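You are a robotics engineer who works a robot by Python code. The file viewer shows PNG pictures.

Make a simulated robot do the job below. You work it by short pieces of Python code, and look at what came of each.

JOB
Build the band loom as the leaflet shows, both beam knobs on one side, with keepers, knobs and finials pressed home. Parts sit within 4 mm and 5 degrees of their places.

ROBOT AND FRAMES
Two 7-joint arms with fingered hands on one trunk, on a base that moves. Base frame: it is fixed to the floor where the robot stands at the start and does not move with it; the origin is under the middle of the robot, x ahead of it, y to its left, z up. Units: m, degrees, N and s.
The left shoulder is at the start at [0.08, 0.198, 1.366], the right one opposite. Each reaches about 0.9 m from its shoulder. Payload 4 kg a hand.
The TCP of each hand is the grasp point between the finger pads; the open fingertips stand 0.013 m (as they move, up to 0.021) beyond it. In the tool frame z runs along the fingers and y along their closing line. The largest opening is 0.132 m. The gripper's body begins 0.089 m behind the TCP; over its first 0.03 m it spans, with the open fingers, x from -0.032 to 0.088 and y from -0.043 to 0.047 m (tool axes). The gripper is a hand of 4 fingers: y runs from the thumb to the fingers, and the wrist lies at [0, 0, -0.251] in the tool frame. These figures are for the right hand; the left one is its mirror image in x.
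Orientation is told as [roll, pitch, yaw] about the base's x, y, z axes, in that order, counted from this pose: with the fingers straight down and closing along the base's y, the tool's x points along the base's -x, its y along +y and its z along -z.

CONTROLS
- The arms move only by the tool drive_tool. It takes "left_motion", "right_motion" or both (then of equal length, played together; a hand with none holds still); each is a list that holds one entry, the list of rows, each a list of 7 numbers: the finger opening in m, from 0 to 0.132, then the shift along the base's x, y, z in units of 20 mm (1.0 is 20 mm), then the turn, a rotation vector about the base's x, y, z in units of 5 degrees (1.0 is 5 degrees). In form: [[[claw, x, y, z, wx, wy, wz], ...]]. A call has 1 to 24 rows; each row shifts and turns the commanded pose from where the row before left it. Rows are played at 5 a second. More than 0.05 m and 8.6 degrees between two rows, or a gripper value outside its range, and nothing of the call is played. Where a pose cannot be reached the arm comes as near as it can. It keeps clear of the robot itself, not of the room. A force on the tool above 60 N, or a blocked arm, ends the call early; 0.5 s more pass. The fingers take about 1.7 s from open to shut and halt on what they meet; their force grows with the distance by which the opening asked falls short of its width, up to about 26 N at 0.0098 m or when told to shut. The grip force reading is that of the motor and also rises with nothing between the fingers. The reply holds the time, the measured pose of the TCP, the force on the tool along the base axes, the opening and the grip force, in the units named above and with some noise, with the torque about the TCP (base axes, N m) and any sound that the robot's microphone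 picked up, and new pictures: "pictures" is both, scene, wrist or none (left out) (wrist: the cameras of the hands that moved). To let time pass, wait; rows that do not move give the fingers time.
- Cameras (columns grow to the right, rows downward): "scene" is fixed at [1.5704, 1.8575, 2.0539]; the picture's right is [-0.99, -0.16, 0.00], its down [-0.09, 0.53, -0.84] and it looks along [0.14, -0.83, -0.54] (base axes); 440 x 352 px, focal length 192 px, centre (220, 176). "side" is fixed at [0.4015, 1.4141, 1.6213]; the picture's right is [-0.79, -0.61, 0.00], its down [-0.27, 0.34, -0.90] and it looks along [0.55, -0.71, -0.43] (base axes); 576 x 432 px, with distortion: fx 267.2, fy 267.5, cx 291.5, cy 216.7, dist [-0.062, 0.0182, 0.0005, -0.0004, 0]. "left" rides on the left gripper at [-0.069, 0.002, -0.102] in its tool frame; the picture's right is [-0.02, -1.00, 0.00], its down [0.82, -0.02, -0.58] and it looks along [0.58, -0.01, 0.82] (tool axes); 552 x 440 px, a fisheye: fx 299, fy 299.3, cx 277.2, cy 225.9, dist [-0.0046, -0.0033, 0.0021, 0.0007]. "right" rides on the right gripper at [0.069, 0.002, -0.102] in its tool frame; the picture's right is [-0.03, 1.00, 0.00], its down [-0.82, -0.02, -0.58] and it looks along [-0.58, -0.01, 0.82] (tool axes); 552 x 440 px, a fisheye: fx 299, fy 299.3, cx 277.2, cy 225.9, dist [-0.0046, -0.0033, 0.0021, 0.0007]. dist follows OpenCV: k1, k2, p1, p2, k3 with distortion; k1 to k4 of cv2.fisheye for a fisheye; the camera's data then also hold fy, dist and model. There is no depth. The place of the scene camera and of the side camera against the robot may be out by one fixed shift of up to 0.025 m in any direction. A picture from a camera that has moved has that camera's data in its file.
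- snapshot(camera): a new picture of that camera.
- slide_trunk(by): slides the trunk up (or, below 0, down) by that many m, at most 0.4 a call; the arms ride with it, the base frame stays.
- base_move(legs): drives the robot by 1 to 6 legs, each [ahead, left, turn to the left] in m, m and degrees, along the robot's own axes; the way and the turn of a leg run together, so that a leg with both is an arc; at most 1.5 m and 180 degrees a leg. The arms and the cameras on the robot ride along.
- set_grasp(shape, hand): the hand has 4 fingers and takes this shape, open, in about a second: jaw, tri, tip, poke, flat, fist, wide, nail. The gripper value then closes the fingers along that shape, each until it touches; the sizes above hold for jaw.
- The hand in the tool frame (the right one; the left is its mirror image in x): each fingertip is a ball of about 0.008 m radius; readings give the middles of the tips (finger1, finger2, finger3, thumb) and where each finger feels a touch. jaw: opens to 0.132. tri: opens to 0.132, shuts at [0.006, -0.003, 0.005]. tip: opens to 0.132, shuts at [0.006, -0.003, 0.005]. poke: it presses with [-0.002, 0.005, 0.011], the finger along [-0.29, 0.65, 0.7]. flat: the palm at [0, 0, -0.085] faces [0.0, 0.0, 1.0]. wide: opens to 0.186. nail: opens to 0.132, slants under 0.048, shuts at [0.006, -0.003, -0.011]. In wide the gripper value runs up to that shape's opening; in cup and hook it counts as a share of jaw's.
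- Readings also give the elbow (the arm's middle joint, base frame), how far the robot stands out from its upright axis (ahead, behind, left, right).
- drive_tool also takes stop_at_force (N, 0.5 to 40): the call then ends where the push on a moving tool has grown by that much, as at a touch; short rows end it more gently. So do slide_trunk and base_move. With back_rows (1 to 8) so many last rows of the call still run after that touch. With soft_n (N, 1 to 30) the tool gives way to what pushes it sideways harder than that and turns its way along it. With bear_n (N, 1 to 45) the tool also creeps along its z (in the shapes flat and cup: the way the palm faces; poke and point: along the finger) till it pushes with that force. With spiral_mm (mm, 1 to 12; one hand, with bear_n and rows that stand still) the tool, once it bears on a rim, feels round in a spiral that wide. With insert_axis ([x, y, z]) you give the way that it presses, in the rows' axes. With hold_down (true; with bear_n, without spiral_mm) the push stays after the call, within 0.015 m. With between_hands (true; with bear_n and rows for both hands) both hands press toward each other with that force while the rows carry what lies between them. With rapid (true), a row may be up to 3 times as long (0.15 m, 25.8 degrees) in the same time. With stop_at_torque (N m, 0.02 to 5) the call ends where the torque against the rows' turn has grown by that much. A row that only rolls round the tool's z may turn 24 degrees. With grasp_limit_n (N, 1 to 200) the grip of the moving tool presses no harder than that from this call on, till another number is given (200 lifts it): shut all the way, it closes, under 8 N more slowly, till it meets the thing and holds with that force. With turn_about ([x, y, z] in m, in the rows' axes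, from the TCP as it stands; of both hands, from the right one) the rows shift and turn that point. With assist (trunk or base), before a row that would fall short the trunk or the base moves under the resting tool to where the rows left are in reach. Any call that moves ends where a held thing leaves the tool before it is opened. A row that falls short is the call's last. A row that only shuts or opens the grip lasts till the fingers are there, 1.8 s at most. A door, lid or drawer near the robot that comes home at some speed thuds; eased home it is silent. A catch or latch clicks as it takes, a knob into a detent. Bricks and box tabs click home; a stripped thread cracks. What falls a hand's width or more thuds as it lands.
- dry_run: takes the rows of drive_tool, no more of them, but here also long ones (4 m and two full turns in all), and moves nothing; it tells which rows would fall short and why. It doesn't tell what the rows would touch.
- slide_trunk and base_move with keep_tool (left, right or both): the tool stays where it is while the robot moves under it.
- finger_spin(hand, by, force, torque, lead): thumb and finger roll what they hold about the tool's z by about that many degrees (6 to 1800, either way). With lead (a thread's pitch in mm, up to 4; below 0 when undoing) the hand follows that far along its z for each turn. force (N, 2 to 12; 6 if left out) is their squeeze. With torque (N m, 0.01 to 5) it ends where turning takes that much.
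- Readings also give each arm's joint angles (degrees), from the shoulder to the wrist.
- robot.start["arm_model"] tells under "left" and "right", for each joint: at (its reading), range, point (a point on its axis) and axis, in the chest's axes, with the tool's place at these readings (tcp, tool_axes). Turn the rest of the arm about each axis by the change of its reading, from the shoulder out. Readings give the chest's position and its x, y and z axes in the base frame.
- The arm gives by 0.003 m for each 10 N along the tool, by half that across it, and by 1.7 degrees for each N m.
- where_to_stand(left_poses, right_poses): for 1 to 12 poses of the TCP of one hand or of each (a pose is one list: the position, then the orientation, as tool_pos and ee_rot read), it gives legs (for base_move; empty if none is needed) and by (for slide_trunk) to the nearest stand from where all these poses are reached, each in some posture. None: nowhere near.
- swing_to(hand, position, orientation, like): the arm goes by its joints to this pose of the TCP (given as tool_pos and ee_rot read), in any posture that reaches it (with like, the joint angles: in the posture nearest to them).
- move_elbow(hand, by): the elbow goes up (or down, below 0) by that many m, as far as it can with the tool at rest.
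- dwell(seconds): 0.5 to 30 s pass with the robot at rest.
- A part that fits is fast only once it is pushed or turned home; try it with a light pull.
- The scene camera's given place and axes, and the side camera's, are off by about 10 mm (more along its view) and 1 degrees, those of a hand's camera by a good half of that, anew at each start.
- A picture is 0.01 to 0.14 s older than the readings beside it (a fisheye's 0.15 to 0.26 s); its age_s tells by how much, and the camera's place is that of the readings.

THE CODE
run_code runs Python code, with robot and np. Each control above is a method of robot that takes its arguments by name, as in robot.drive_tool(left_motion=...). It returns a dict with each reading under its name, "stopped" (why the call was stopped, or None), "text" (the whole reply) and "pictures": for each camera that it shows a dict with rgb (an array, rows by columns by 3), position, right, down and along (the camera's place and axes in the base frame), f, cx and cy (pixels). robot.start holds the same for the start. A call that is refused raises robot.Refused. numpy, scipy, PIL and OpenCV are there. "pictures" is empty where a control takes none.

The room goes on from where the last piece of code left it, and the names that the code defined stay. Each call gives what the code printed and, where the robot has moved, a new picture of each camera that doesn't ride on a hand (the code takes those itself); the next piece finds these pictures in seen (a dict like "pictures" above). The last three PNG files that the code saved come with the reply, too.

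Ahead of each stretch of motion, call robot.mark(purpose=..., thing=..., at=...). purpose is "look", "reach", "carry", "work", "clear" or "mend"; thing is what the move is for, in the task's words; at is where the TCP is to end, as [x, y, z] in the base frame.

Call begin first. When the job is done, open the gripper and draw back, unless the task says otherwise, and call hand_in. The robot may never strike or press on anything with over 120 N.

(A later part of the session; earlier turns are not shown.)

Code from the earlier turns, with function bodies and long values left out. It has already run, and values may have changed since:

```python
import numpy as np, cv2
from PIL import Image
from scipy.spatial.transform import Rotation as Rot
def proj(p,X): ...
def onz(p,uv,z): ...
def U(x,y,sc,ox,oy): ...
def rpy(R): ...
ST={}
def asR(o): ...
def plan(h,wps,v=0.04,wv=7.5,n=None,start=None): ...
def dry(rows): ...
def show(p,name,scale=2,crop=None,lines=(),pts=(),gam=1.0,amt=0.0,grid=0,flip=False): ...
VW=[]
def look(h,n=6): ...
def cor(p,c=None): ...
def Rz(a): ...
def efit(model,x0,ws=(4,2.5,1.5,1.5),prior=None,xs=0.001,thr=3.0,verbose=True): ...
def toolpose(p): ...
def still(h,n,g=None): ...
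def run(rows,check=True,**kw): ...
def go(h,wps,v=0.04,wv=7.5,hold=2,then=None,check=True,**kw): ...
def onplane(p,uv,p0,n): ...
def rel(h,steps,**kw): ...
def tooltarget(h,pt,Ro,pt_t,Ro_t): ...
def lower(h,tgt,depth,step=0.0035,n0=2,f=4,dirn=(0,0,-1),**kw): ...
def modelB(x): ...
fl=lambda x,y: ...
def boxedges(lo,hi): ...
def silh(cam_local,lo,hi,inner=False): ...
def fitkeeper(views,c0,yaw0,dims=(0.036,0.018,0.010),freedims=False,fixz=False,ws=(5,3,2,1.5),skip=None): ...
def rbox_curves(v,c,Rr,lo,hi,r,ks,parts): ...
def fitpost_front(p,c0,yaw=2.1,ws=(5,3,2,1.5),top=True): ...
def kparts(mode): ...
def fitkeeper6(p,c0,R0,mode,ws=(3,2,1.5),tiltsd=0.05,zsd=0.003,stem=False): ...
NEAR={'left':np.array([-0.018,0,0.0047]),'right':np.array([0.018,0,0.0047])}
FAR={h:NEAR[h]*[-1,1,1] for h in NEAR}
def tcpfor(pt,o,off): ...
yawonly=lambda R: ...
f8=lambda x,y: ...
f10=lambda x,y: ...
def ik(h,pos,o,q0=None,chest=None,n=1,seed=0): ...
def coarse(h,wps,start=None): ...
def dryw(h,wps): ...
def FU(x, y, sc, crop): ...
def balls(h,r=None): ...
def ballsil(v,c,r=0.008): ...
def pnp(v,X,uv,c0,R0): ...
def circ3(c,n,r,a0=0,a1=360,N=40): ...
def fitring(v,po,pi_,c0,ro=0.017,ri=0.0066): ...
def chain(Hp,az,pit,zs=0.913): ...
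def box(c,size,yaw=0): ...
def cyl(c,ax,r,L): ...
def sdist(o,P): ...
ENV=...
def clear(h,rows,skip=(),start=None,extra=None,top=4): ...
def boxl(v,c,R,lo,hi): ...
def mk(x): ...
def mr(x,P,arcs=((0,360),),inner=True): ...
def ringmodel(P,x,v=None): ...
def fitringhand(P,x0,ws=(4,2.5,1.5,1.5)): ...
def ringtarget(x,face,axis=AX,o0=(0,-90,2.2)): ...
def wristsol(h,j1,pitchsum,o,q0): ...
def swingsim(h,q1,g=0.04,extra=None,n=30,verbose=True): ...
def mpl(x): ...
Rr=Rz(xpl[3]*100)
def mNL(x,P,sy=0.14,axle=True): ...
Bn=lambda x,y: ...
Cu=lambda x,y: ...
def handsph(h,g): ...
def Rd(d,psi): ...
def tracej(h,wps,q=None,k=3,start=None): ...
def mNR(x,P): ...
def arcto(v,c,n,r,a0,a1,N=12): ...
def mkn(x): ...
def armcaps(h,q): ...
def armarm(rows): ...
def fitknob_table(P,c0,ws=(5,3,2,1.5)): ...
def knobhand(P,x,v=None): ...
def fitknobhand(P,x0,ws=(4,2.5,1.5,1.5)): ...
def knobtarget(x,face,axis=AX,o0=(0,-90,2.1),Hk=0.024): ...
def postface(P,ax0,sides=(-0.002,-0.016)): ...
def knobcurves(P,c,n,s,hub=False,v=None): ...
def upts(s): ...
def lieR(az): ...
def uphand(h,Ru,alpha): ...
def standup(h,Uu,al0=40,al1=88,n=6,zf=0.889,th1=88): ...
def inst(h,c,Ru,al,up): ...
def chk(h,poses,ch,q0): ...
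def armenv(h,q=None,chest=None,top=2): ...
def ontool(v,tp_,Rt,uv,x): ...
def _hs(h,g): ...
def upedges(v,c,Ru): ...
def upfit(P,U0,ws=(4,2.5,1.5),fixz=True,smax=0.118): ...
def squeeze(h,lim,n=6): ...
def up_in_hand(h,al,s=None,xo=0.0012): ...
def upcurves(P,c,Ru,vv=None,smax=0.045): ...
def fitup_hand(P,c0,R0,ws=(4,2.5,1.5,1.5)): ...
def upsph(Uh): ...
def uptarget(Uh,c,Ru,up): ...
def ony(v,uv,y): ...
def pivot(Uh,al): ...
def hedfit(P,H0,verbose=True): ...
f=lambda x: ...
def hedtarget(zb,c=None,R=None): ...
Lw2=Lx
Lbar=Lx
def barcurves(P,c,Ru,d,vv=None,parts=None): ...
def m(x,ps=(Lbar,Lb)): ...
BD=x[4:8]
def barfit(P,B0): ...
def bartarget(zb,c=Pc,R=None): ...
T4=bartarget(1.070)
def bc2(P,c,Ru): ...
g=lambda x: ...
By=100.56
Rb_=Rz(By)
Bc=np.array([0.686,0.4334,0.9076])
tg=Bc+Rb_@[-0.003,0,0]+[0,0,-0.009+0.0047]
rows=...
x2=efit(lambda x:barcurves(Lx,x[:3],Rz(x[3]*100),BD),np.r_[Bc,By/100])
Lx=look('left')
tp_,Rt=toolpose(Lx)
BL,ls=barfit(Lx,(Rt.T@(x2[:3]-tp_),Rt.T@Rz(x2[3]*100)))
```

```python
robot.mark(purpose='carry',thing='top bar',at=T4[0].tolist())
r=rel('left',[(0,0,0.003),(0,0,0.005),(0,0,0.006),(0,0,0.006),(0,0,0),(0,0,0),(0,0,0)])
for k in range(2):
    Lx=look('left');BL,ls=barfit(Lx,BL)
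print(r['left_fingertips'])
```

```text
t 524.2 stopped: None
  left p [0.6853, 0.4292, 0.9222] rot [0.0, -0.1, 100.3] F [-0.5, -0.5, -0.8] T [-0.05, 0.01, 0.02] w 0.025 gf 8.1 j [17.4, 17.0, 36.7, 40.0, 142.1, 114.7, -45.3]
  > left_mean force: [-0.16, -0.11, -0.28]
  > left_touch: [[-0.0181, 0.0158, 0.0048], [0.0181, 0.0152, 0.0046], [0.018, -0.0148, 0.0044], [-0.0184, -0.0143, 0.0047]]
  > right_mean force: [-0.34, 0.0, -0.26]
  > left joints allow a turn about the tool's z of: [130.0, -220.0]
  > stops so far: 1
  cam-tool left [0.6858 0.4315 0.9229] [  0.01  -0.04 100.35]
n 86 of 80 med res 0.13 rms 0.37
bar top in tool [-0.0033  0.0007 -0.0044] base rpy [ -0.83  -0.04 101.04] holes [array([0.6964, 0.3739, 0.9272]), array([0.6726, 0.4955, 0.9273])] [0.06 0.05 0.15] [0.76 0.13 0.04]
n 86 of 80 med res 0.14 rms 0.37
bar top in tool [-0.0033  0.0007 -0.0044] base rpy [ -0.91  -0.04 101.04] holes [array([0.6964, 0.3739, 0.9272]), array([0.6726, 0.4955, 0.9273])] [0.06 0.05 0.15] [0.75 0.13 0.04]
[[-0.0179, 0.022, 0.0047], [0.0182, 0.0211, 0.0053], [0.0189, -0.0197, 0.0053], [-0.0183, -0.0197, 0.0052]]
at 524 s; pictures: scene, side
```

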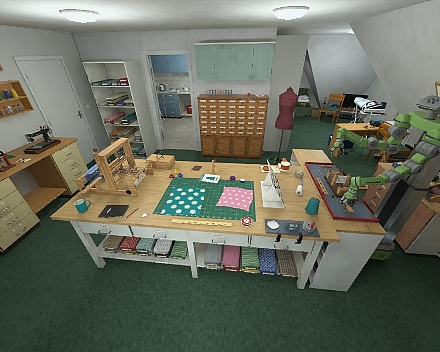

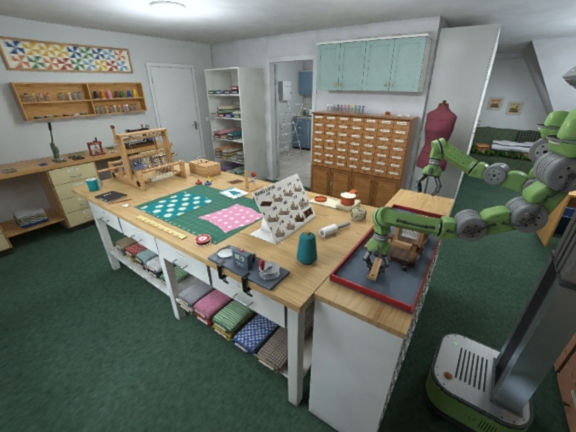

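```python
ENV.pop('bar',None)
BL=(BL[0],Rot.from_rotvec([np.radians(0.4),0,0]).as_matrix()@BL[1]) if False else BL
T4=bartarget(1.070);print(T4[0],rpy(T4[1]))
r=go('left',[([0.68,0.405,1.02],[0,0,66],0.0)],v=0.014,wv=4.5,hold=2)
Lx=look('left');BL,ls=barfit(Lx,BL)
```

```text
[0.6332 0.1077 1.0776] [0.9151 0.0146 1.4327]
t 526.7 stopped: None
  left p [0.6799, 0.4022, 1.0201] rot [-0.2, -0.1, 66.1] F [0.0, 0.7, -0.3] T [-0.01, 0.03, 0.0] w 0.0254 gf 8.2 j [14.6, 8.9, 59.2, 37.3, 131.3, 132.7, -87.5]
  > left_mean force: [-0.32, -0.04, -0.13]
  > left_touch: [[-0.0178, 0.0159, 0.0052], [0.0184, 0.0153, 0.0054], [0.018, -0.0154, 0.0053], [-0.0188, -0.0134, 0.0047]]
  > right_mean force: [0.34, 0.15, 0.25]
  > left joints allow a turn about the tool's z of: [90.0, -280.0]
  > stops so far: 1
  cam-tool left [0.6791 0.4032 1.0213] [-0.24 -0.11 66.07]
n 86 of 80 med res 0.17 rms 0.43
bar top in tool [-0.0033  0.0003 -0.0042] base rpy [-0.67 -0.11 66.33] holes [array([0.6553, 0.3497, 1.0254]), array([0.705 , 0.4631, 1.0256])] [0.07 0.05 0.16] [0.78 0.15 0.04]
at 527 s; pictures: scene, side
```

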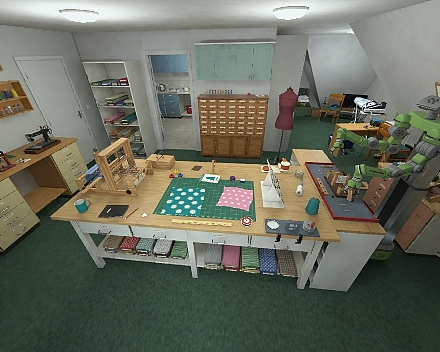

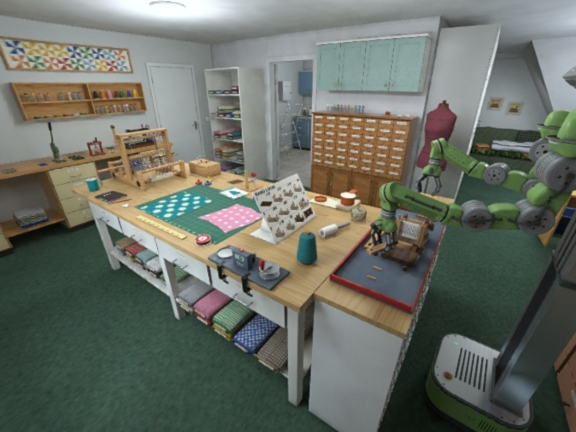

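```python
T4=bartarget(1.070)
wl=[([0.65,0.27,1.082],[0,0,24],0.0),(T4[0]+[0,0.035,0.005],T4[1],0.0),(T4[0],T4[1],0.0)]
rows=plan('left',wl,v=0.02,wv=5.5)+still('left',3,0.0)
bs=np.array([[*(BL[0]+BL[1]@[x,y,-0.006]),0.006] for x in np.linspace(-0.072,0.072,13) for y in(-0.009,0,0.009)])
print(len(rows));clear('left',rows,extra=bs)
r=run({'left':rows})
Lx=look('left');Rx=look('right');BL,ls=barfit(Lx,BL);show(Lx,'a.png',2,gam=0.9);show(Rx,'b.png',7,crop=(230,280,380,385),gam=0.9)
```

```text
22
   clear pinF 9.5 mm row 18 [-0.063, 0.001, 0.002]
   clear pinN 9.5 mm row 18 [0.057, -0.0, 0.002]
   clear upF 34.0 mm row 18 [-0.063, -0.008, 0.002]
   clear upN 34.0 mm row 18 [0.057, -0.009, 0.002]
t 531.6 stopped: None
  left p [0.634, 0.1072, 1.0756] rot [0.4, -0.1, 2.0] F [0.8, 0.8, 0.2] T [0.0, 0.0, -0.02] w 0.0254 gf 8.0 j [-21.2, -0.7, 80.2, 30.5, 124.2, 141.8, -122.4]
  > left_mean force: [-0.04, -0.24, -0.2]
  > left_touch: [[-0.0179, 0.0152, 0.0044], [0.0179, 0.0148, 0.0053], [0.0177, -0.0147, 0.0059], [-0.0187, -0.015, 0.0041]]
  > right_mean force: [-0.15, 0.05, -0.01]
  > left joints allow a turn about the tool's z of: [60.0, -310.0]
  > stops so far: 1
  cam-tool left [0.635  0.108  1.0765] [ 0.43 -0.11  2.09]
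n 85 of 80 med res 0.12 rms 0.4
bar top in tool [-0.0033  0.0004 -0.0046] base rpy [ 0.4  -0.46  2.31] holes [array([0.5764, 0.1059, 1.0805]), array([0.7002, 0.1109, 1.0815])] [0.06 0.05 0.14] [0.75 0.13 0.04]
at 532 s; pictures: scene, side, a.png, b.png
```

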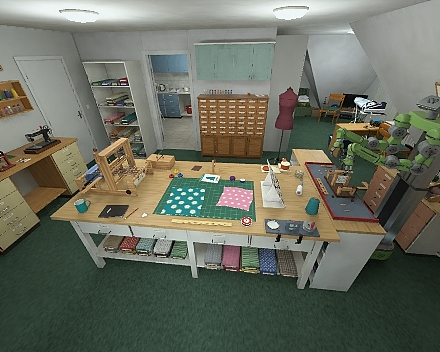

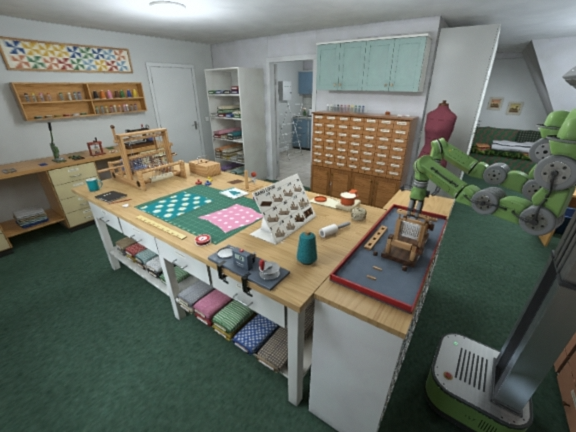

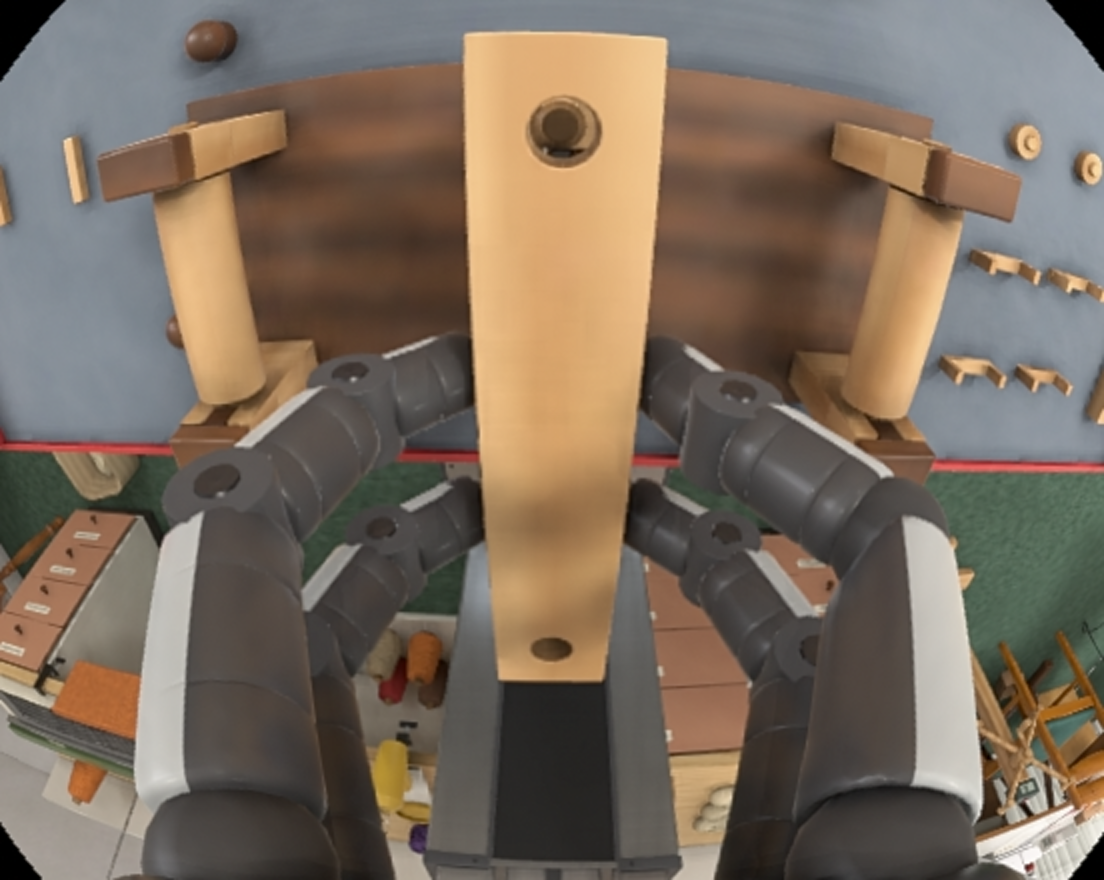

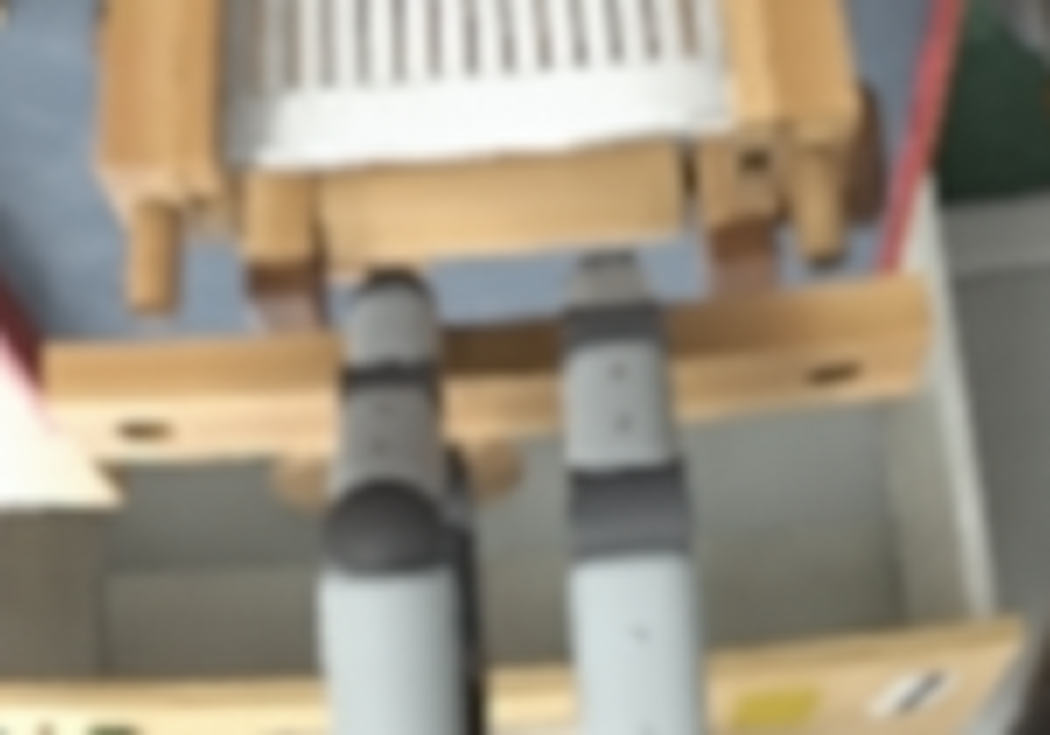

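```python
vl=cor(Lx);vr=cor(Rx)
show(Lx,'a.png',14,crop=(255,40,310,92),gam=0.6,amt=0.5)
pf=onz(vl,U(562,127,2,0,0),1.06)[0];print('far pin',pf.round(4))
n_=Rr@[0,1,0];p0=np.array([0.6365,0.1087,1.05])
for nm,pts,o in(('pins',((152,305),(823,256)),0),('holes',((143,430),(833,373)),0)):
    print(nm,[onplane(vr,U(x,y,7,230,280),p0+n_*o,n_)[0].round(4) for x,y in pts])
ft=[onz(vl,U(x,y,2,0,0),0.9145)[0] for x,y in((286,111),(286,146),(834,123),(832,160),(315,342),(792,353))];print(np.round(ft,4))
print('far mid',np.mean(ft[:4],0).round(4),'near',np.mean(ft[4:],0).round(4),'yaw',np.degrees(np.arctan2(*(ft[0]+ft[1]-ft[2]-ft[3])[:2]*[-1,1])),np.degrees(np.arctan2(*(ft[4]-ft[5])[:2]*[-1,1])))
```

```text
far pin [0.6995 0.111  1.06  ]
pins [array([0.6984, 0.111 , 1.0552]), array([0.5741, 0.1064, 1.0561])]
holes [array([0.6994, 0.111 , 1.0803]), array([0.5751, 0.1064, 1.0793])]
[[ 0.6994  0.2319  0.9145]
 [ 0.6829  0.2328  0.9145]
 [ 0.7088 -0.0097  0.9145]
 [ 0.6915 -0.0118  0.9145]
 [ 0.5835  0.2277  0.9145]
 [ 0.5921 -0.0131  0.9145]]
far mid [0.6956 0.1108 0.9145] near [0.5878 0.1073 0.9145] yaw 2.1211375766828624 2.0625037624342695
at 532 s; pictures: a.png
```

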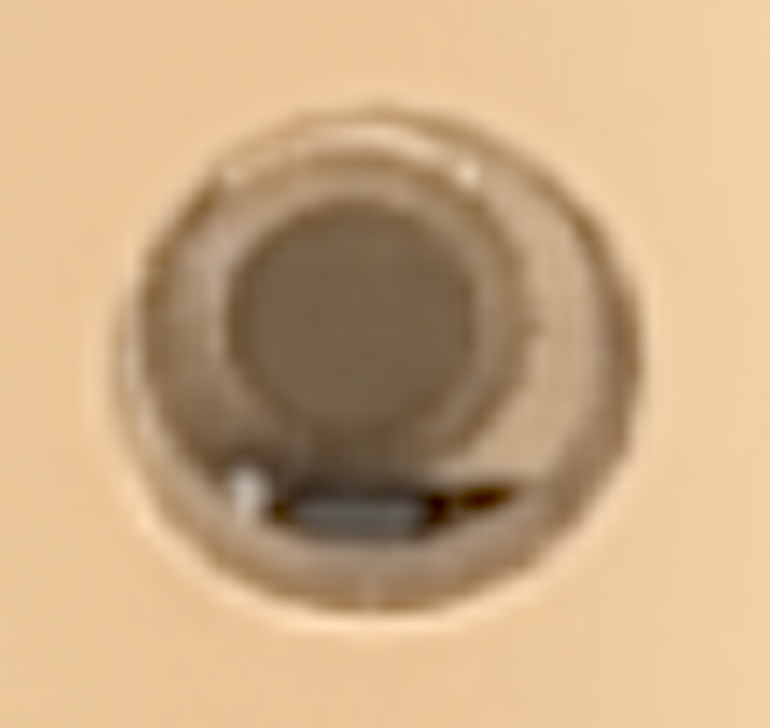

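```python
mid=ST['left']['p']+ST['left']['R']@BL[0]
tg=tooltarget('left',mid,np.eye(3),mid+[-0.0006,0.0007,-0.004],Rot.from_rotvec(np.radians([-0.2,0.3,-0.2])).as_matrix())
robot.mark(purpose='carry',thing='top bar',at=(tg[0]+[0,0,-0.03]).tolist())
z0=ST['left']['p'][2]
r=lower('left',tg,0.036,step=0.003,n0=2,f=3);print('down',z0-ST['left']['p'][2])
Lx=look('left');Rx=look('right');show(Lx,'a.png',2,gam=0.9);show(Rx,'b.png',7,crop=(230,260,380,365),gam=0.9)
```

```text
t 535.0 stopped: stopped in row 14 (left hand): the force on the tool changed by as much as was asked; the commanded pose now lies on the row's line, as far along as the tool got
  left p [0.6344, 0.1082, 1.0434] rot [0.4, 0.3, 1.4] F [-0.2, 0.2, 0.5] T [0.01, -0.02, 0.02] w 0.0254 gf 7.9 j [-21.0, -1.2, 74.7, 33.5, 128.1, 136.9, -119.4]
  > left_touch: [[-0.018, 0.0151, 0.0055], [0.0178, 0.0148, 0.0058], [0.0178, -0.015, 0.0052], [-0.0191, -0.0146, 0.0047]]
  > left joints allow a turn about the tool's z of: [60.0, -310.0]
  > stops so far: 1
  > stopped in row 14 (left hand): the force on the tool changed by as much as was asked; the commanded pose now lies on the row's line, as far along as the tool got
  cam-tool left [0.6341 0.1092 1.0435] [0.45 0.36 1.52]
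down 0.032932408082350983
at 535 s; pictures: scene, side, a.png, b.png
```

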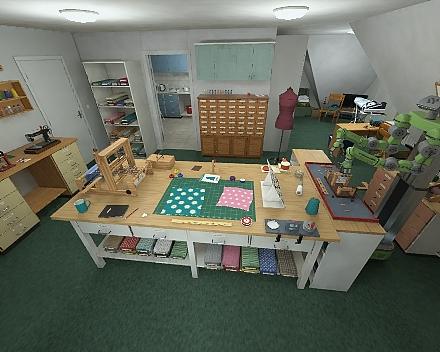

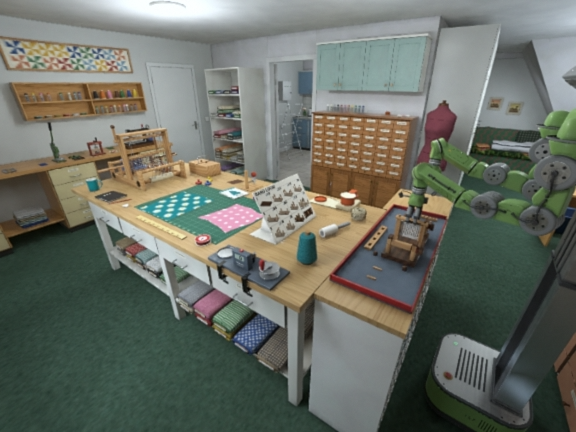

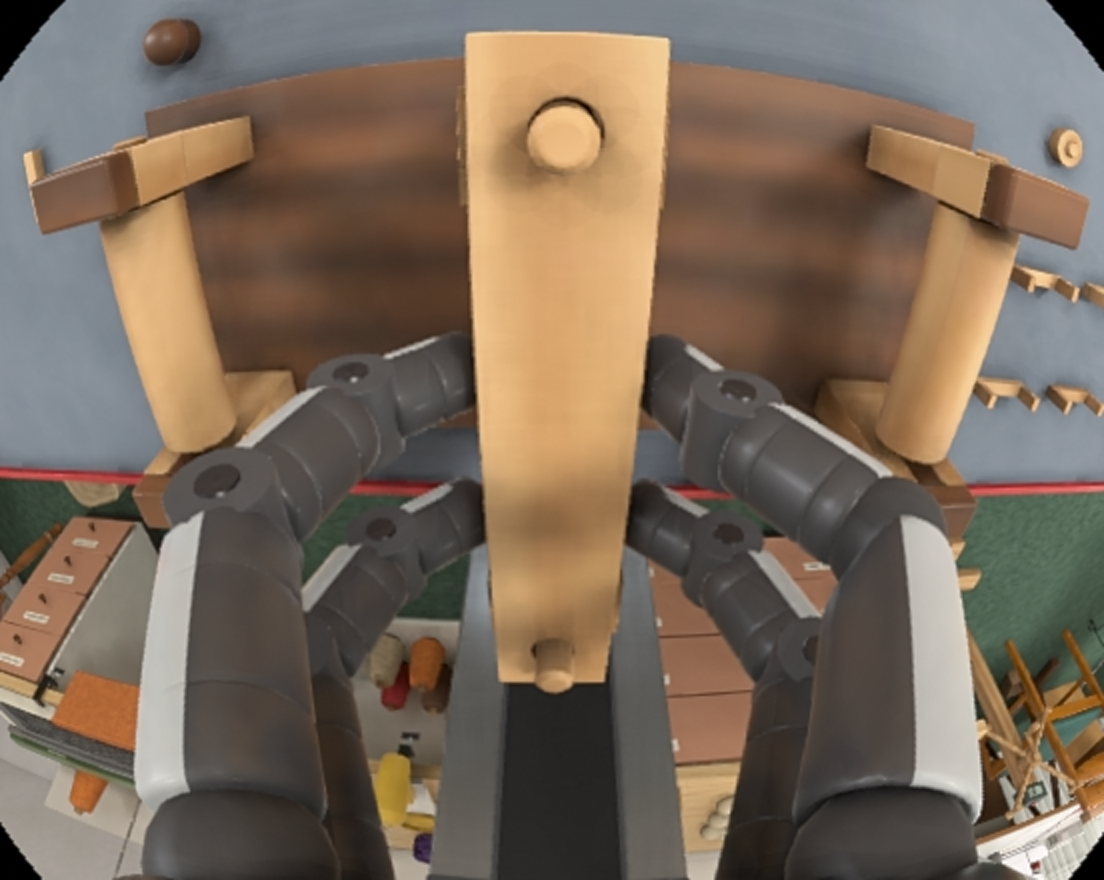

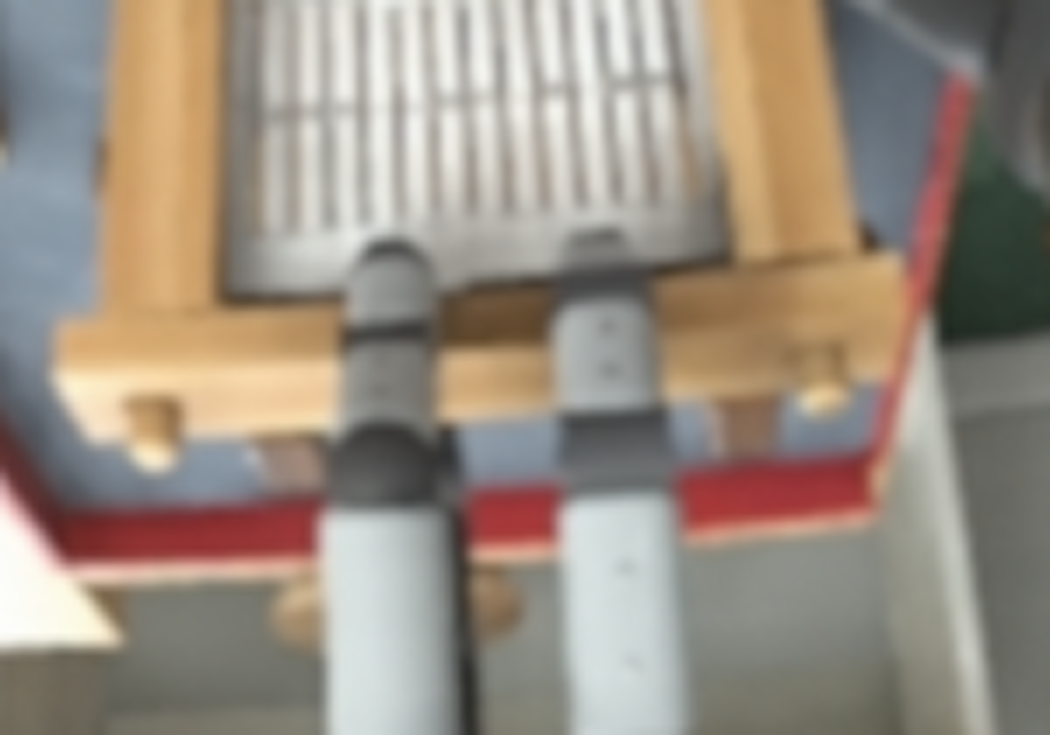

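```python
Lpin=Lx;vl=cor(Lx);BL,ls=barfit(Lx,BL)
ENV['bar']=box([0.6375,0.109,1.0415],[0.156,0.030,0.012],2.1)
F1=np.array([0.586,0.322,0.901]);F2=np.array([0.742,0.283,0.901])
out={}
for nm,F in(('F1',F1),('F2',F2)):
    cand=[]
    for p in VW:
        if p['hand']!='left': continue
        v=cor(p);d=F-v['position'];dist=np.linalg.norm(d);uv=proj(v,np.array([F]))[0]
        if d@v['along']>0 and 20<uv[0]<530 and 15<uv[1]<425 and dist<0.32: cand.append((p['i'],round(dist,3),round(np.degrees(np.arcsin(-d[2]/dist))),uv.round(0).tolist()))
    cand=sorted(cand,key=lambda t:t[1])[:16];out[nm]=cand;print(nm,cand)
    tiles=[]
    for i,dist,el,uv in cand:
        x0,y0=int(np.clip(uv[0]-25,0,502)),int(np.clip(uv[1]-25,0,390));t=show(VW[i],None,5,crop=(x0,y0,x0+50,y0+50),gam=0.7);cv2.putText(t,str(i),(4,20),0,0.7,(255,255,0),2);tiles.append(t)
    while len(tiles)%4: tiles.append(tiles[0]*0)
    Image.fromarray(np.vstack([np.hstack(tiles[k:k+4]) for k in range(0,len(tiles),4)])).save(nm+'.png')
```

```text
n 79 of 80 med res 0.21 rms 0.51
bar top in tool [-0.0034  0.     -0.0048] base rpy [1.01 0.1  1.71] holes [array([0.5757, 0.1074, 1.0484]), array([0.6994, 0.1111, 1.0482])] [0.07 0.06 0.16] [0.99 0.15 0.04]
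F1 [(94, np.float64(0.149), 44, [282.0, 284.0]), (93, np.float64(0.15), 45, [320.0, 268.0]), (91, np.float64(0.195), 56, [313.0, 216.0]), (95, np.float64(0.198), 54, [292.0, 228.0]), (106, np.float64(0.204), 37, [163.0, 254.0]), (105, np.float64(0.209), 36, [165.0, 247.0]), (81, np.float64(0.212), 49, [165.0, 322.0]), (15, np.float64(0.216), 51, [241.0, 260.0]), (80, np.float64(0.219), 46, [171.0, 306.0]), (102, np.float64(0.222), 29, [479.0, 296.0]), (103, np.float64(0.222), 29, [480.0, 296.0]), (104, np.float64(0.222), 35, [172.0, 236.0]), (163, np.float64(0.224), 27, [106.0, 329.0]), (164, np.float64(0.224), 27, [106.0, 329.0]), (79, np.float64(0.228), 44, [173.0, 295.0]), (14, np.float64(0.23), 53, [245.0, 248.0])]
F2 [(40, np.float64(0.158), 39, [386.0, 238.0]), (59, np.float64(0.161), 37, [342.0, 290.0]), (60, np.float64(0.162), 38, [343.0, 288.0]), (58, np.float64(0.168), 39, [345.0, 277.0]), (56, np.float64(0.17), 42, [318.0, 266.0]), (73, np.float64(0.171), 36, [202.0, 318.0]), (74, np.float64(0.171), 35, [202.0, 319.0]), (38, np.float64(0.175), 47, [373.0, 197.0]), (69, np.float64(0.175), 62, [225.0, 58.0]), (72, np.float64(0.179), 47, [205.0, 256.0]), (61, np.float64(0.186), 48, [318.0, 235.0]), (48, np.float64(0.187), 45, [297.0, 253.0]), (53, np.float64(0.187), 45, [297.0, 254.0]), (54, np.float64(0.187), 45, [297.0, 254.0]), (68, np.float64(0.195), 66, [230.0, 37.0]), (75, np.float64(0.195), 44, [211.0, 274.0])]
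at 535 s; pictures: F1.png, F2.png
```

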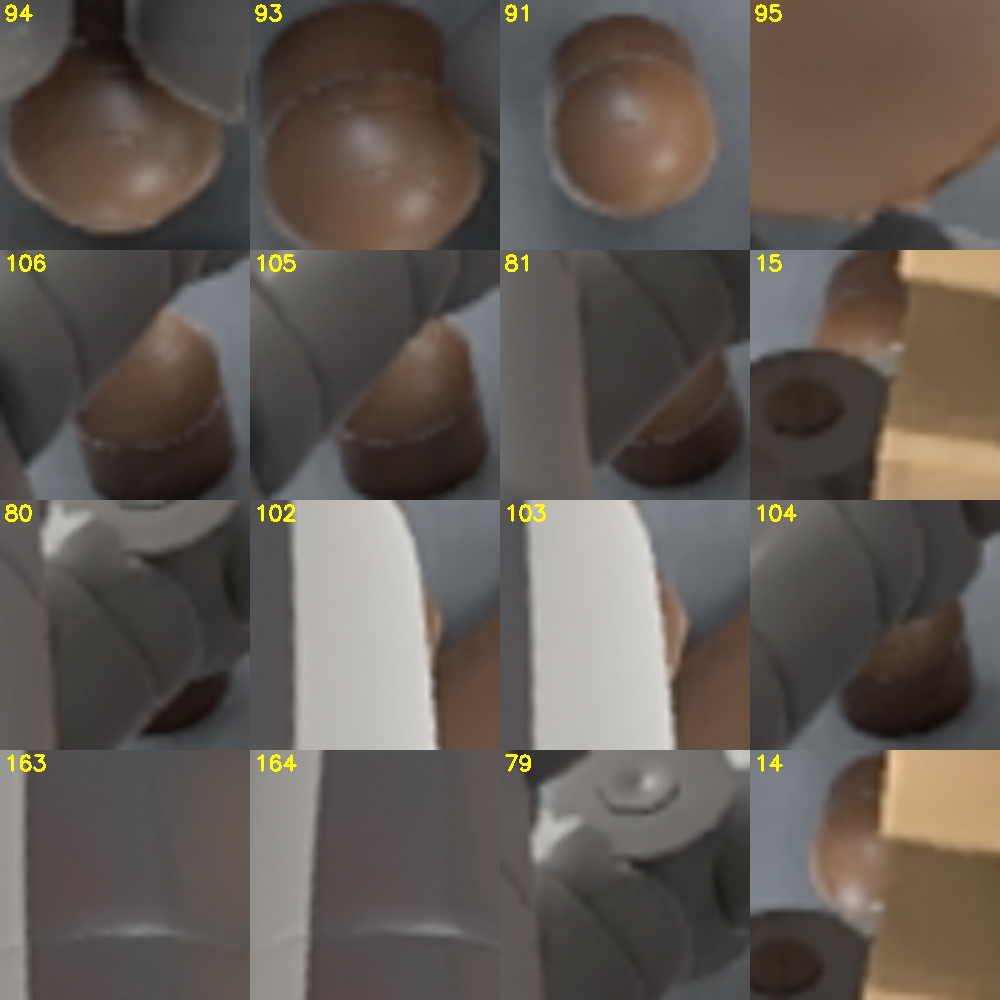

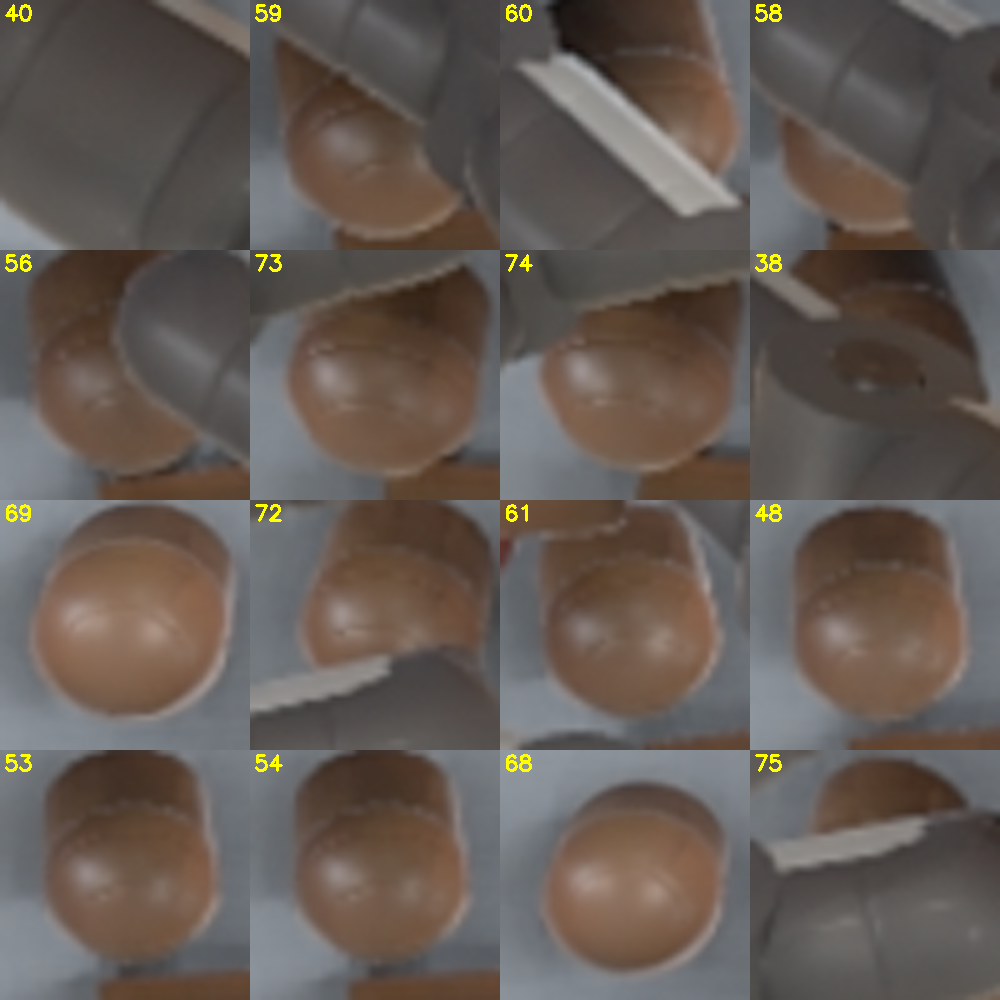

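```python
def fincurves(P,c,ax,d,vv=None,seam=True,N=9):
    """c base centre, ax axis, d=(r,h1,hd)"""
    vv=vv or cor(P);r_,h1,hd=d;ax=np.array(ax,float);e=vv['position']-(c+ax*h1);e1=e-ax*(e@ax);rho=np.linalg.norm(e1);e1/=rho;e2=np.cross(ax,e1)
    ph=np.arccos(min(r_/rho,1));C=lambda a,z,rr=r_:c+rr*(np.cos(a)[:,None]*e1+np.sin(a)[:,None]*e2)+ax*np.atleast_1d(z)[:,None]
    ls=[C(np.full(4,s*ph),np.linspace(0.001,h1-0.001,4)) for s in(-1,1)]+[C(np.linspace(-ph*0.9,ph*0.9,N),np.zeros(N))]
    if seam: ls.append(C(np.linspace(-ph*0.7,ph*0.7,N),np.full(N,h1)))
    k=hd/r_;es=e1*rho+ax*(e@ax)/k;D=np.linalg.norm(es);u=es/D;w=np.cross(u,e2);w*=np.sign(w@ax);a=np.linspace(0.15,np.pi-0.15,N+4)
    S=u*r_**2/D+r_*np.sqrt(1-r_**2/D**2)*(np.cos(a)[:,None]*e2+np.sin(a)[:,None]*w);S=S+ax*((S@ax)*(k-1))[:,None];ls.append(c+ax*h1+S)
    return [(P,proj(vv,l)) for l in ls]
recent=[p['i'] for p in VW[-22:] if p['hand']=='left'];print([(i,proj(cor(VW[i]),np.array([F2]))[0].round(0).tolist()) for i in recent])
ids=[48,53,69,68,Lbar['i']]+[i for i in recent if 370<proj(cor(VW[i]),np.array([F2]))[0][1]<400 and 290<proj(cor(VW[i]),np.array([F2]))[0][0]<350][:2];print(ids)
vs={i:cor(VW[i]) for i in ids}
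def m(x):
    o=[]
    for k,i in enumerate(ids): o+=fincurves(VW[i],np.r_[x[3+2*k:5+2*k],0.8895],[0,0,1],x[:3],vs[i],seam=False)
    return o
x0=np.r_[0.0105,0.014,0.0105,np.tile([0.742,0.283],len(ids))]
x=efit(m,x0,ws=(6,4,2.5,1.5,1.5));print(x.round(4),(efit.sd[:3]*1000).round(2));FD=x[:3]
tiles=[]
for k,i in enumerate(ids):
    uv=proj(vs[i],np.array([F2]))[0];x0_,y0=int(np.clip(uv[0]-30,0,492)),int(np.clip(uv[1]-30,0,380));tiles.append(show(VW[i],None,5,crop=(x0_,y0,x0_+60,y0+60),gam=0.7,lines=[l for _,l in fincurves(VW[i],np.r_[x[3+2*k:5+2*k],0.8895],[0,0,1],FD)]))
while len(tiles)%4: tiles.append(tiles[0]*0)
Image.fromarray(np.vstack([np.hstack(tiles[k:k+4]) for k in range(0,len(tiles),4)])).save('a.png')
```

```text
[(150, [340.0, 184.0]), (152, [339.0, 184.0]), (154, [339.0, 184.0]), (156, [338.0, 184.0]), (157, [337.0, 329.0]), (159, [344.0, 378.0]), (160, [342.0, 373.0]), (161, [336.0, 330.0]), (162, [336.0, 330.0]), (163, [310.0, 386.0]), (164, [310.0, 386.0]), (165, [308.0, 366.0]), (166, [308.0, 366.0]), (167, [387.0, 229.0]), (168, [101.0, 20.0]), (170, [82.0, 19.0])]
[48, 53, 69, 68, 157, 159, 160]
n 210 of 210 med res 0.19 rms 0.37
[0.0104 0.013  0.01   0.742  0.2833 0.743  0.283  0.7428 0.2826 0.7411 0.2823 0.7405 0.2854 0.7401 0.2855 0.7409 0.2849] [0.08 0.59 0.72]
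at 535 s; pictures: a.png
```

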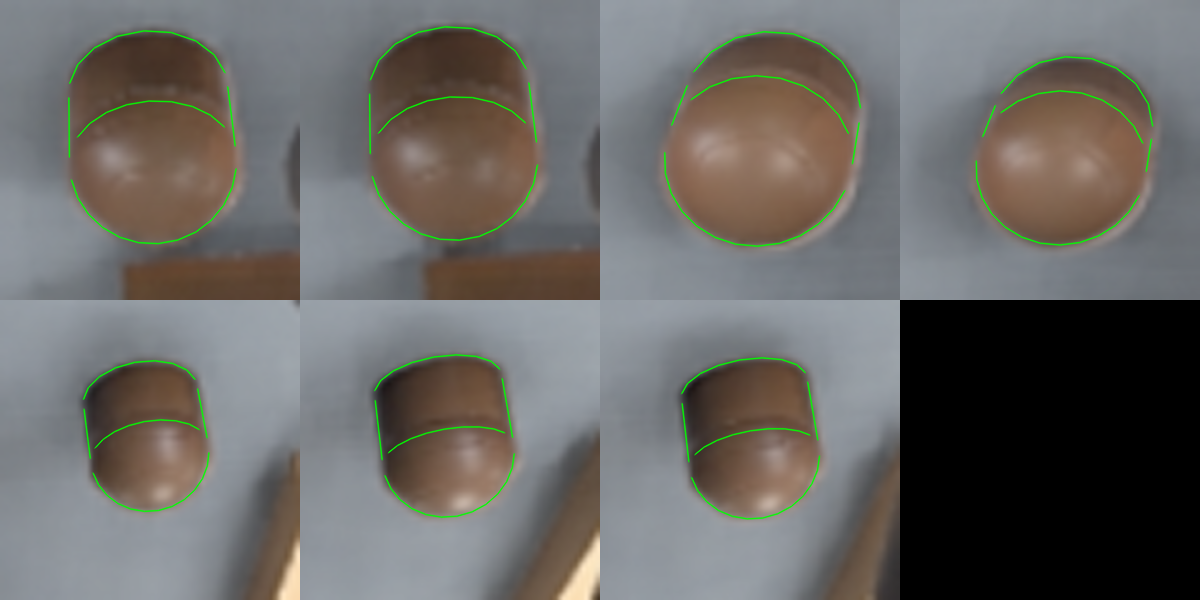

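```python
FD=np.array([0.0105,0.012,0.011]);F2=np.array([0.7415,0.284,0.8895])
vw=cor(Lw2);x=efit(lambda x:fincurves(VW[91],np.r_[x,0.8895],[0,0,1],FD,seam=False),[0.585,0.320],ws=(6,4,2,1.5));print(x)
x_=efit(lambda x:fincurves(Lw2,np.r_[x,0.8895],[0,0,1],FD,seam=False),[0.586,0.322],ws=(6,4,2,1.5));print(x_);F1=np.r_[x_,0.8895]
for k in('plate','FL','NL','rack','knL','beamL','rimfar'): print(k,[np.round(a,4).tolist() if np.ndim(a)<2 else np.degrees(np.arctan2(a[1,0],a[0,0])).round(1) for a in ENV[k][1:]])
def minclear(h,p,R,g,skip=()):
    S=handsph(h,g);P=S[:,:3]@R.T+p;return sorted([(round(1000*(sdist(o,P)-S[:,3]).min(),1),n) for n,o in ENV.items() if n not in skip])[0]
for nm,F,sk in(('F2',F2,'fin2'),('F1',F1,'fin1')):
    res=[]
    for pair,off,sg in(('NEAR',NEAR['left'],1),('FAR',FAR['left'],-1)):
        for yaw in range(-30,200,10):
            for lean in(5,10,15,20,25,30):
                R=asR([0,sg*lean,yaw]);p=F+[0,0,0.0095]-R@off;c=minclear('left',p,R,0.03,(sk,'floor'))
                if c[0]>3: res.append((c[0],c[1],pair,yaw,lean))
    res.sort(reverse=True);print(nm)
    for pair in('NEAR','FAR'): print([r_ for r_ in res if r_[2]==pair][:14])
```

```text
n 30 of 30 med res 0.51 rms 0.67
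[0.5864 0.3209]
n 29 of 30 med res 0.34 rms 0.46
[0.5863 0.3212]
plate [[0.6375, 0.1095, 0.8995], [0.08, 0.175, 0.015], np.float64(2.1)]
FL [[0.6905, 0.252, 0.9595], [0.009, 0.018, 0.045], np.float64(2.1)]
NL [[0.5745, 0.247, 0.9595], [0.009, 0.018, 0.045], np.float64(2.1)]
rack [[0.7955, 0.12, 0.894], [0.018, 0.144, 0.01], np.float64(2.8)]
knL [[0.552, 0.2463, 0.9715], [0.9993, 0.037, 0.0], 0.0195, 0.013]
beamL [[0.6325, 0.2495, 0.9705], [0.9993, 0.0366, 0.0], 0.016, 0.0485]
rimfar [[0.845, 0.11, 0.9], [0.004, 0.475, 0.0155], np.float64(2.1)]
F2
[]
[(np.float64(6.1), 'rack', 'FAR', 30, 10), (np.float64(4.2), 'rack', 'FAR', 30, 5), (np.float64(3.8), 'FL', 'FAR', 30, 15)]
F1
[]
[(np.float64(25.5), 'plate', 'FAR', 90, 5), (np.float64(21.8), 'plate', 'FAR', 100, 5), (np.float64(18.7), 'plate', 'FAR', 80, 5), (np.float64(18.7), 'NL', 'FAR', 100, 10), (np.float64(18.5), 'NL', 'FAR', 90, 10), (np.float64(16.5), 'plate', 'FAR', 80, 10), (np.float64(15.2), 'plate', 'FAR', 110, 5), (np.float64(12.9), 'NL', 'FAR', 110, 10), (np.float64(12.6), 'plate', 'FAR', 70, 5), (np.float64(10.6), 'plate', 'FAR', 70, 10), (np.float64(9.5), 'NL', 'FAR', 100, 15), (np.float64(9.4), 'plate', 'FAR', 120, 5), (np.float64(9.1), 'NL', 'FAR', 80, 15), (np.float64(9.0), 'NL', 'FAR', 90, 15)]
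at 535 s; pictures: none, as the robot has not moved
```

```python
res=[]
for yaw in range(20,46,3):
    for lean in(6,8,10,12,14):
        R=asR([0,-lean,yaw]);p=F2+[0,0,0.0095]-R@FAR['left'];c=minclear('left',p,R,0.03,('fin2','floor'));res.append((c[0],c[1],yaw,lean))
print(sorted(res,reverse=True)[:6])
Rg=asR([0,-10,30]);G2=F2+[0,0,0.0095]-Rg@FAR['left'];print(G2)
p0=ST['left']['p'];R0=ST['left']['R']
wl=[(p0+[0,0,0.035],R0,0.05),([0.70,0.22,1.075],[0,-6,16],0.04),(G2+[0.004,0.004,0.11],Rg,0.033),(G2+[0,0,0.04],Rg,0.033)]
rows=still('left',2,0.05)+plan('left',wl,v=0.028,start=(p0,R0,0.05))+still('left',3,0.033)
print(len(rows),dry({'left':rows}));clear('left',rows,top=6);tracej('left',wl+[(G2,Rg)])
e,q=ik('left',G2,Rg)[0];armenv('left',q)
```

```text
[(np.float64(6.1), 'rack', 32, 12), (np.float64(5.9), 'rack', 29, 12), (np.float64(5.8), 'rack', 32, 10), (np.float64(5.5), 'rack', 32, 8), (np.float64(5.4), 'rack', 29, 10), (np.float64(5.4), 'FL', 32, 14)]
[0.7561 0.2925 0.9068]
20 every row is in reach
   clear bar 8.7 mm row 0 [0.018, -0.033, 0.005]
   clear pinF 11.0 mm row 6 [-0.018, -0.03, 0.005]
   clear fin2 19.9 mm row 16 [0.018, -0.024, 0.005]
   clear upN 21.5 mm row 0 [0.018, -0.033, 0.005]
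   clear heddle 22.7 mm row 0 [0.018, -0.033, 0.005]
   clear plate 26.6 mm row 16 [0.018, 0.024, 0.005]
[0.634 0.109 1.079] 0.0 [ -21.    0.   80.   30.  124.  143. -124.] elbow [0.35 0.21 1.26]
[0.7   0.22  1.075] 0.0 [  -7.    5.   72.   34.  129.  133. -117.] elbow [0.38 0.25 1.25]
[0.76  0.296 1.017] 0.0 [ -0.  18.  51.  33. 137. 114. -99.] elbow [0.42 0.27 1.24]
[0.756 0.292 0.947] 0.0 [ -1.  19.  41.  34. 143. 103. -92.] elbow [0.41 0.27 1.21]
[0.756 0.292 0.907] 0.0 [ -1.  21.  34.  32. 146.  95. -88.] elbow [0.41 0.27 1.2 ]
left arm [(31, 'FL'), (57, 'beamL')]
at 535 s; pictures: scene, side
```

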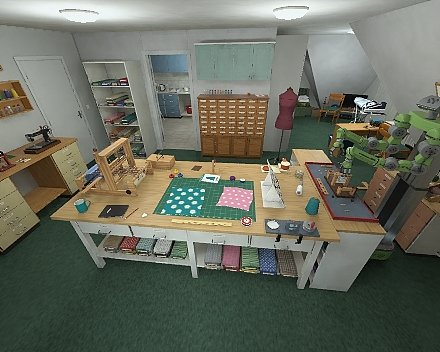

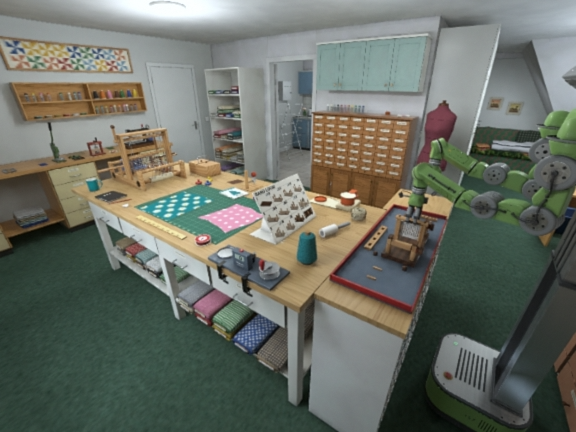

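```python
Rg=asR([0,-11,31]);G2=F2+[0,0,0.0095]-Rg@FAR['left']
wl=[(p0+[0,0.004,0.042],R0,0.05),([0.70,0.22,1.08],[0,-6,16],0.04),(G2+[0.004,0.004,0.11],Rg,0.033),(G2+[0,0,0.04],Rg,0.033)]
rows=still('left',2,0.05)+plan('left',wl,v=0.028,start=(p0,R0,0.05))+still('left',3,0.033)
robot.mark(purpose='reach',thing='finial',at=G2.tolist())
r=run({'left':rows})
Lx=look('left');Rx=look('right')
x=efit(lambda x:fincurves(Lx,np.r_[x,0.8895],[0,0,1],FD,seam=False),F2[:2],ws=(6,4,2,1.5));print(x)
show(Lx,'a.png',2,gam=0.8,lines=[l for _,l in fincurves(Lx,np.r_[x,0.8895],[0,0,1],FD)]);show(Rx,'b.png',7,crop=(230,240,380,365),gam=0.9)
```

```text
t 540.3 stopped: None
  left p [0.756, 0.2925, 0.9465] rot [-0.1, -10.9, 31.1] F [0.5, -0.9, -0.2] T [-0.02, -0.03, -0.01] w 0.0326 gf 0.0 j [-0.8, 17.0, 41.3, 36.7, 142.2, 103.1, -90.4]
  > left_mean force: [0.54, -0.48, -0.12]
  > right_mean force: [-0.36, 0.17, -0.02]
  > left joints allow a turn about the tool's z of: [80.0, -260.0]
  > stops so far: 1
  cam-tool left [0.7557 0.2931 0.948 ] [ -0.25 -10.96  31.2 ]
n 30 of 30 med res 0.34 rms 0.67
[0.7412 0.2824]
at 540 s; pictures: scene, side, a.png, b.png
```

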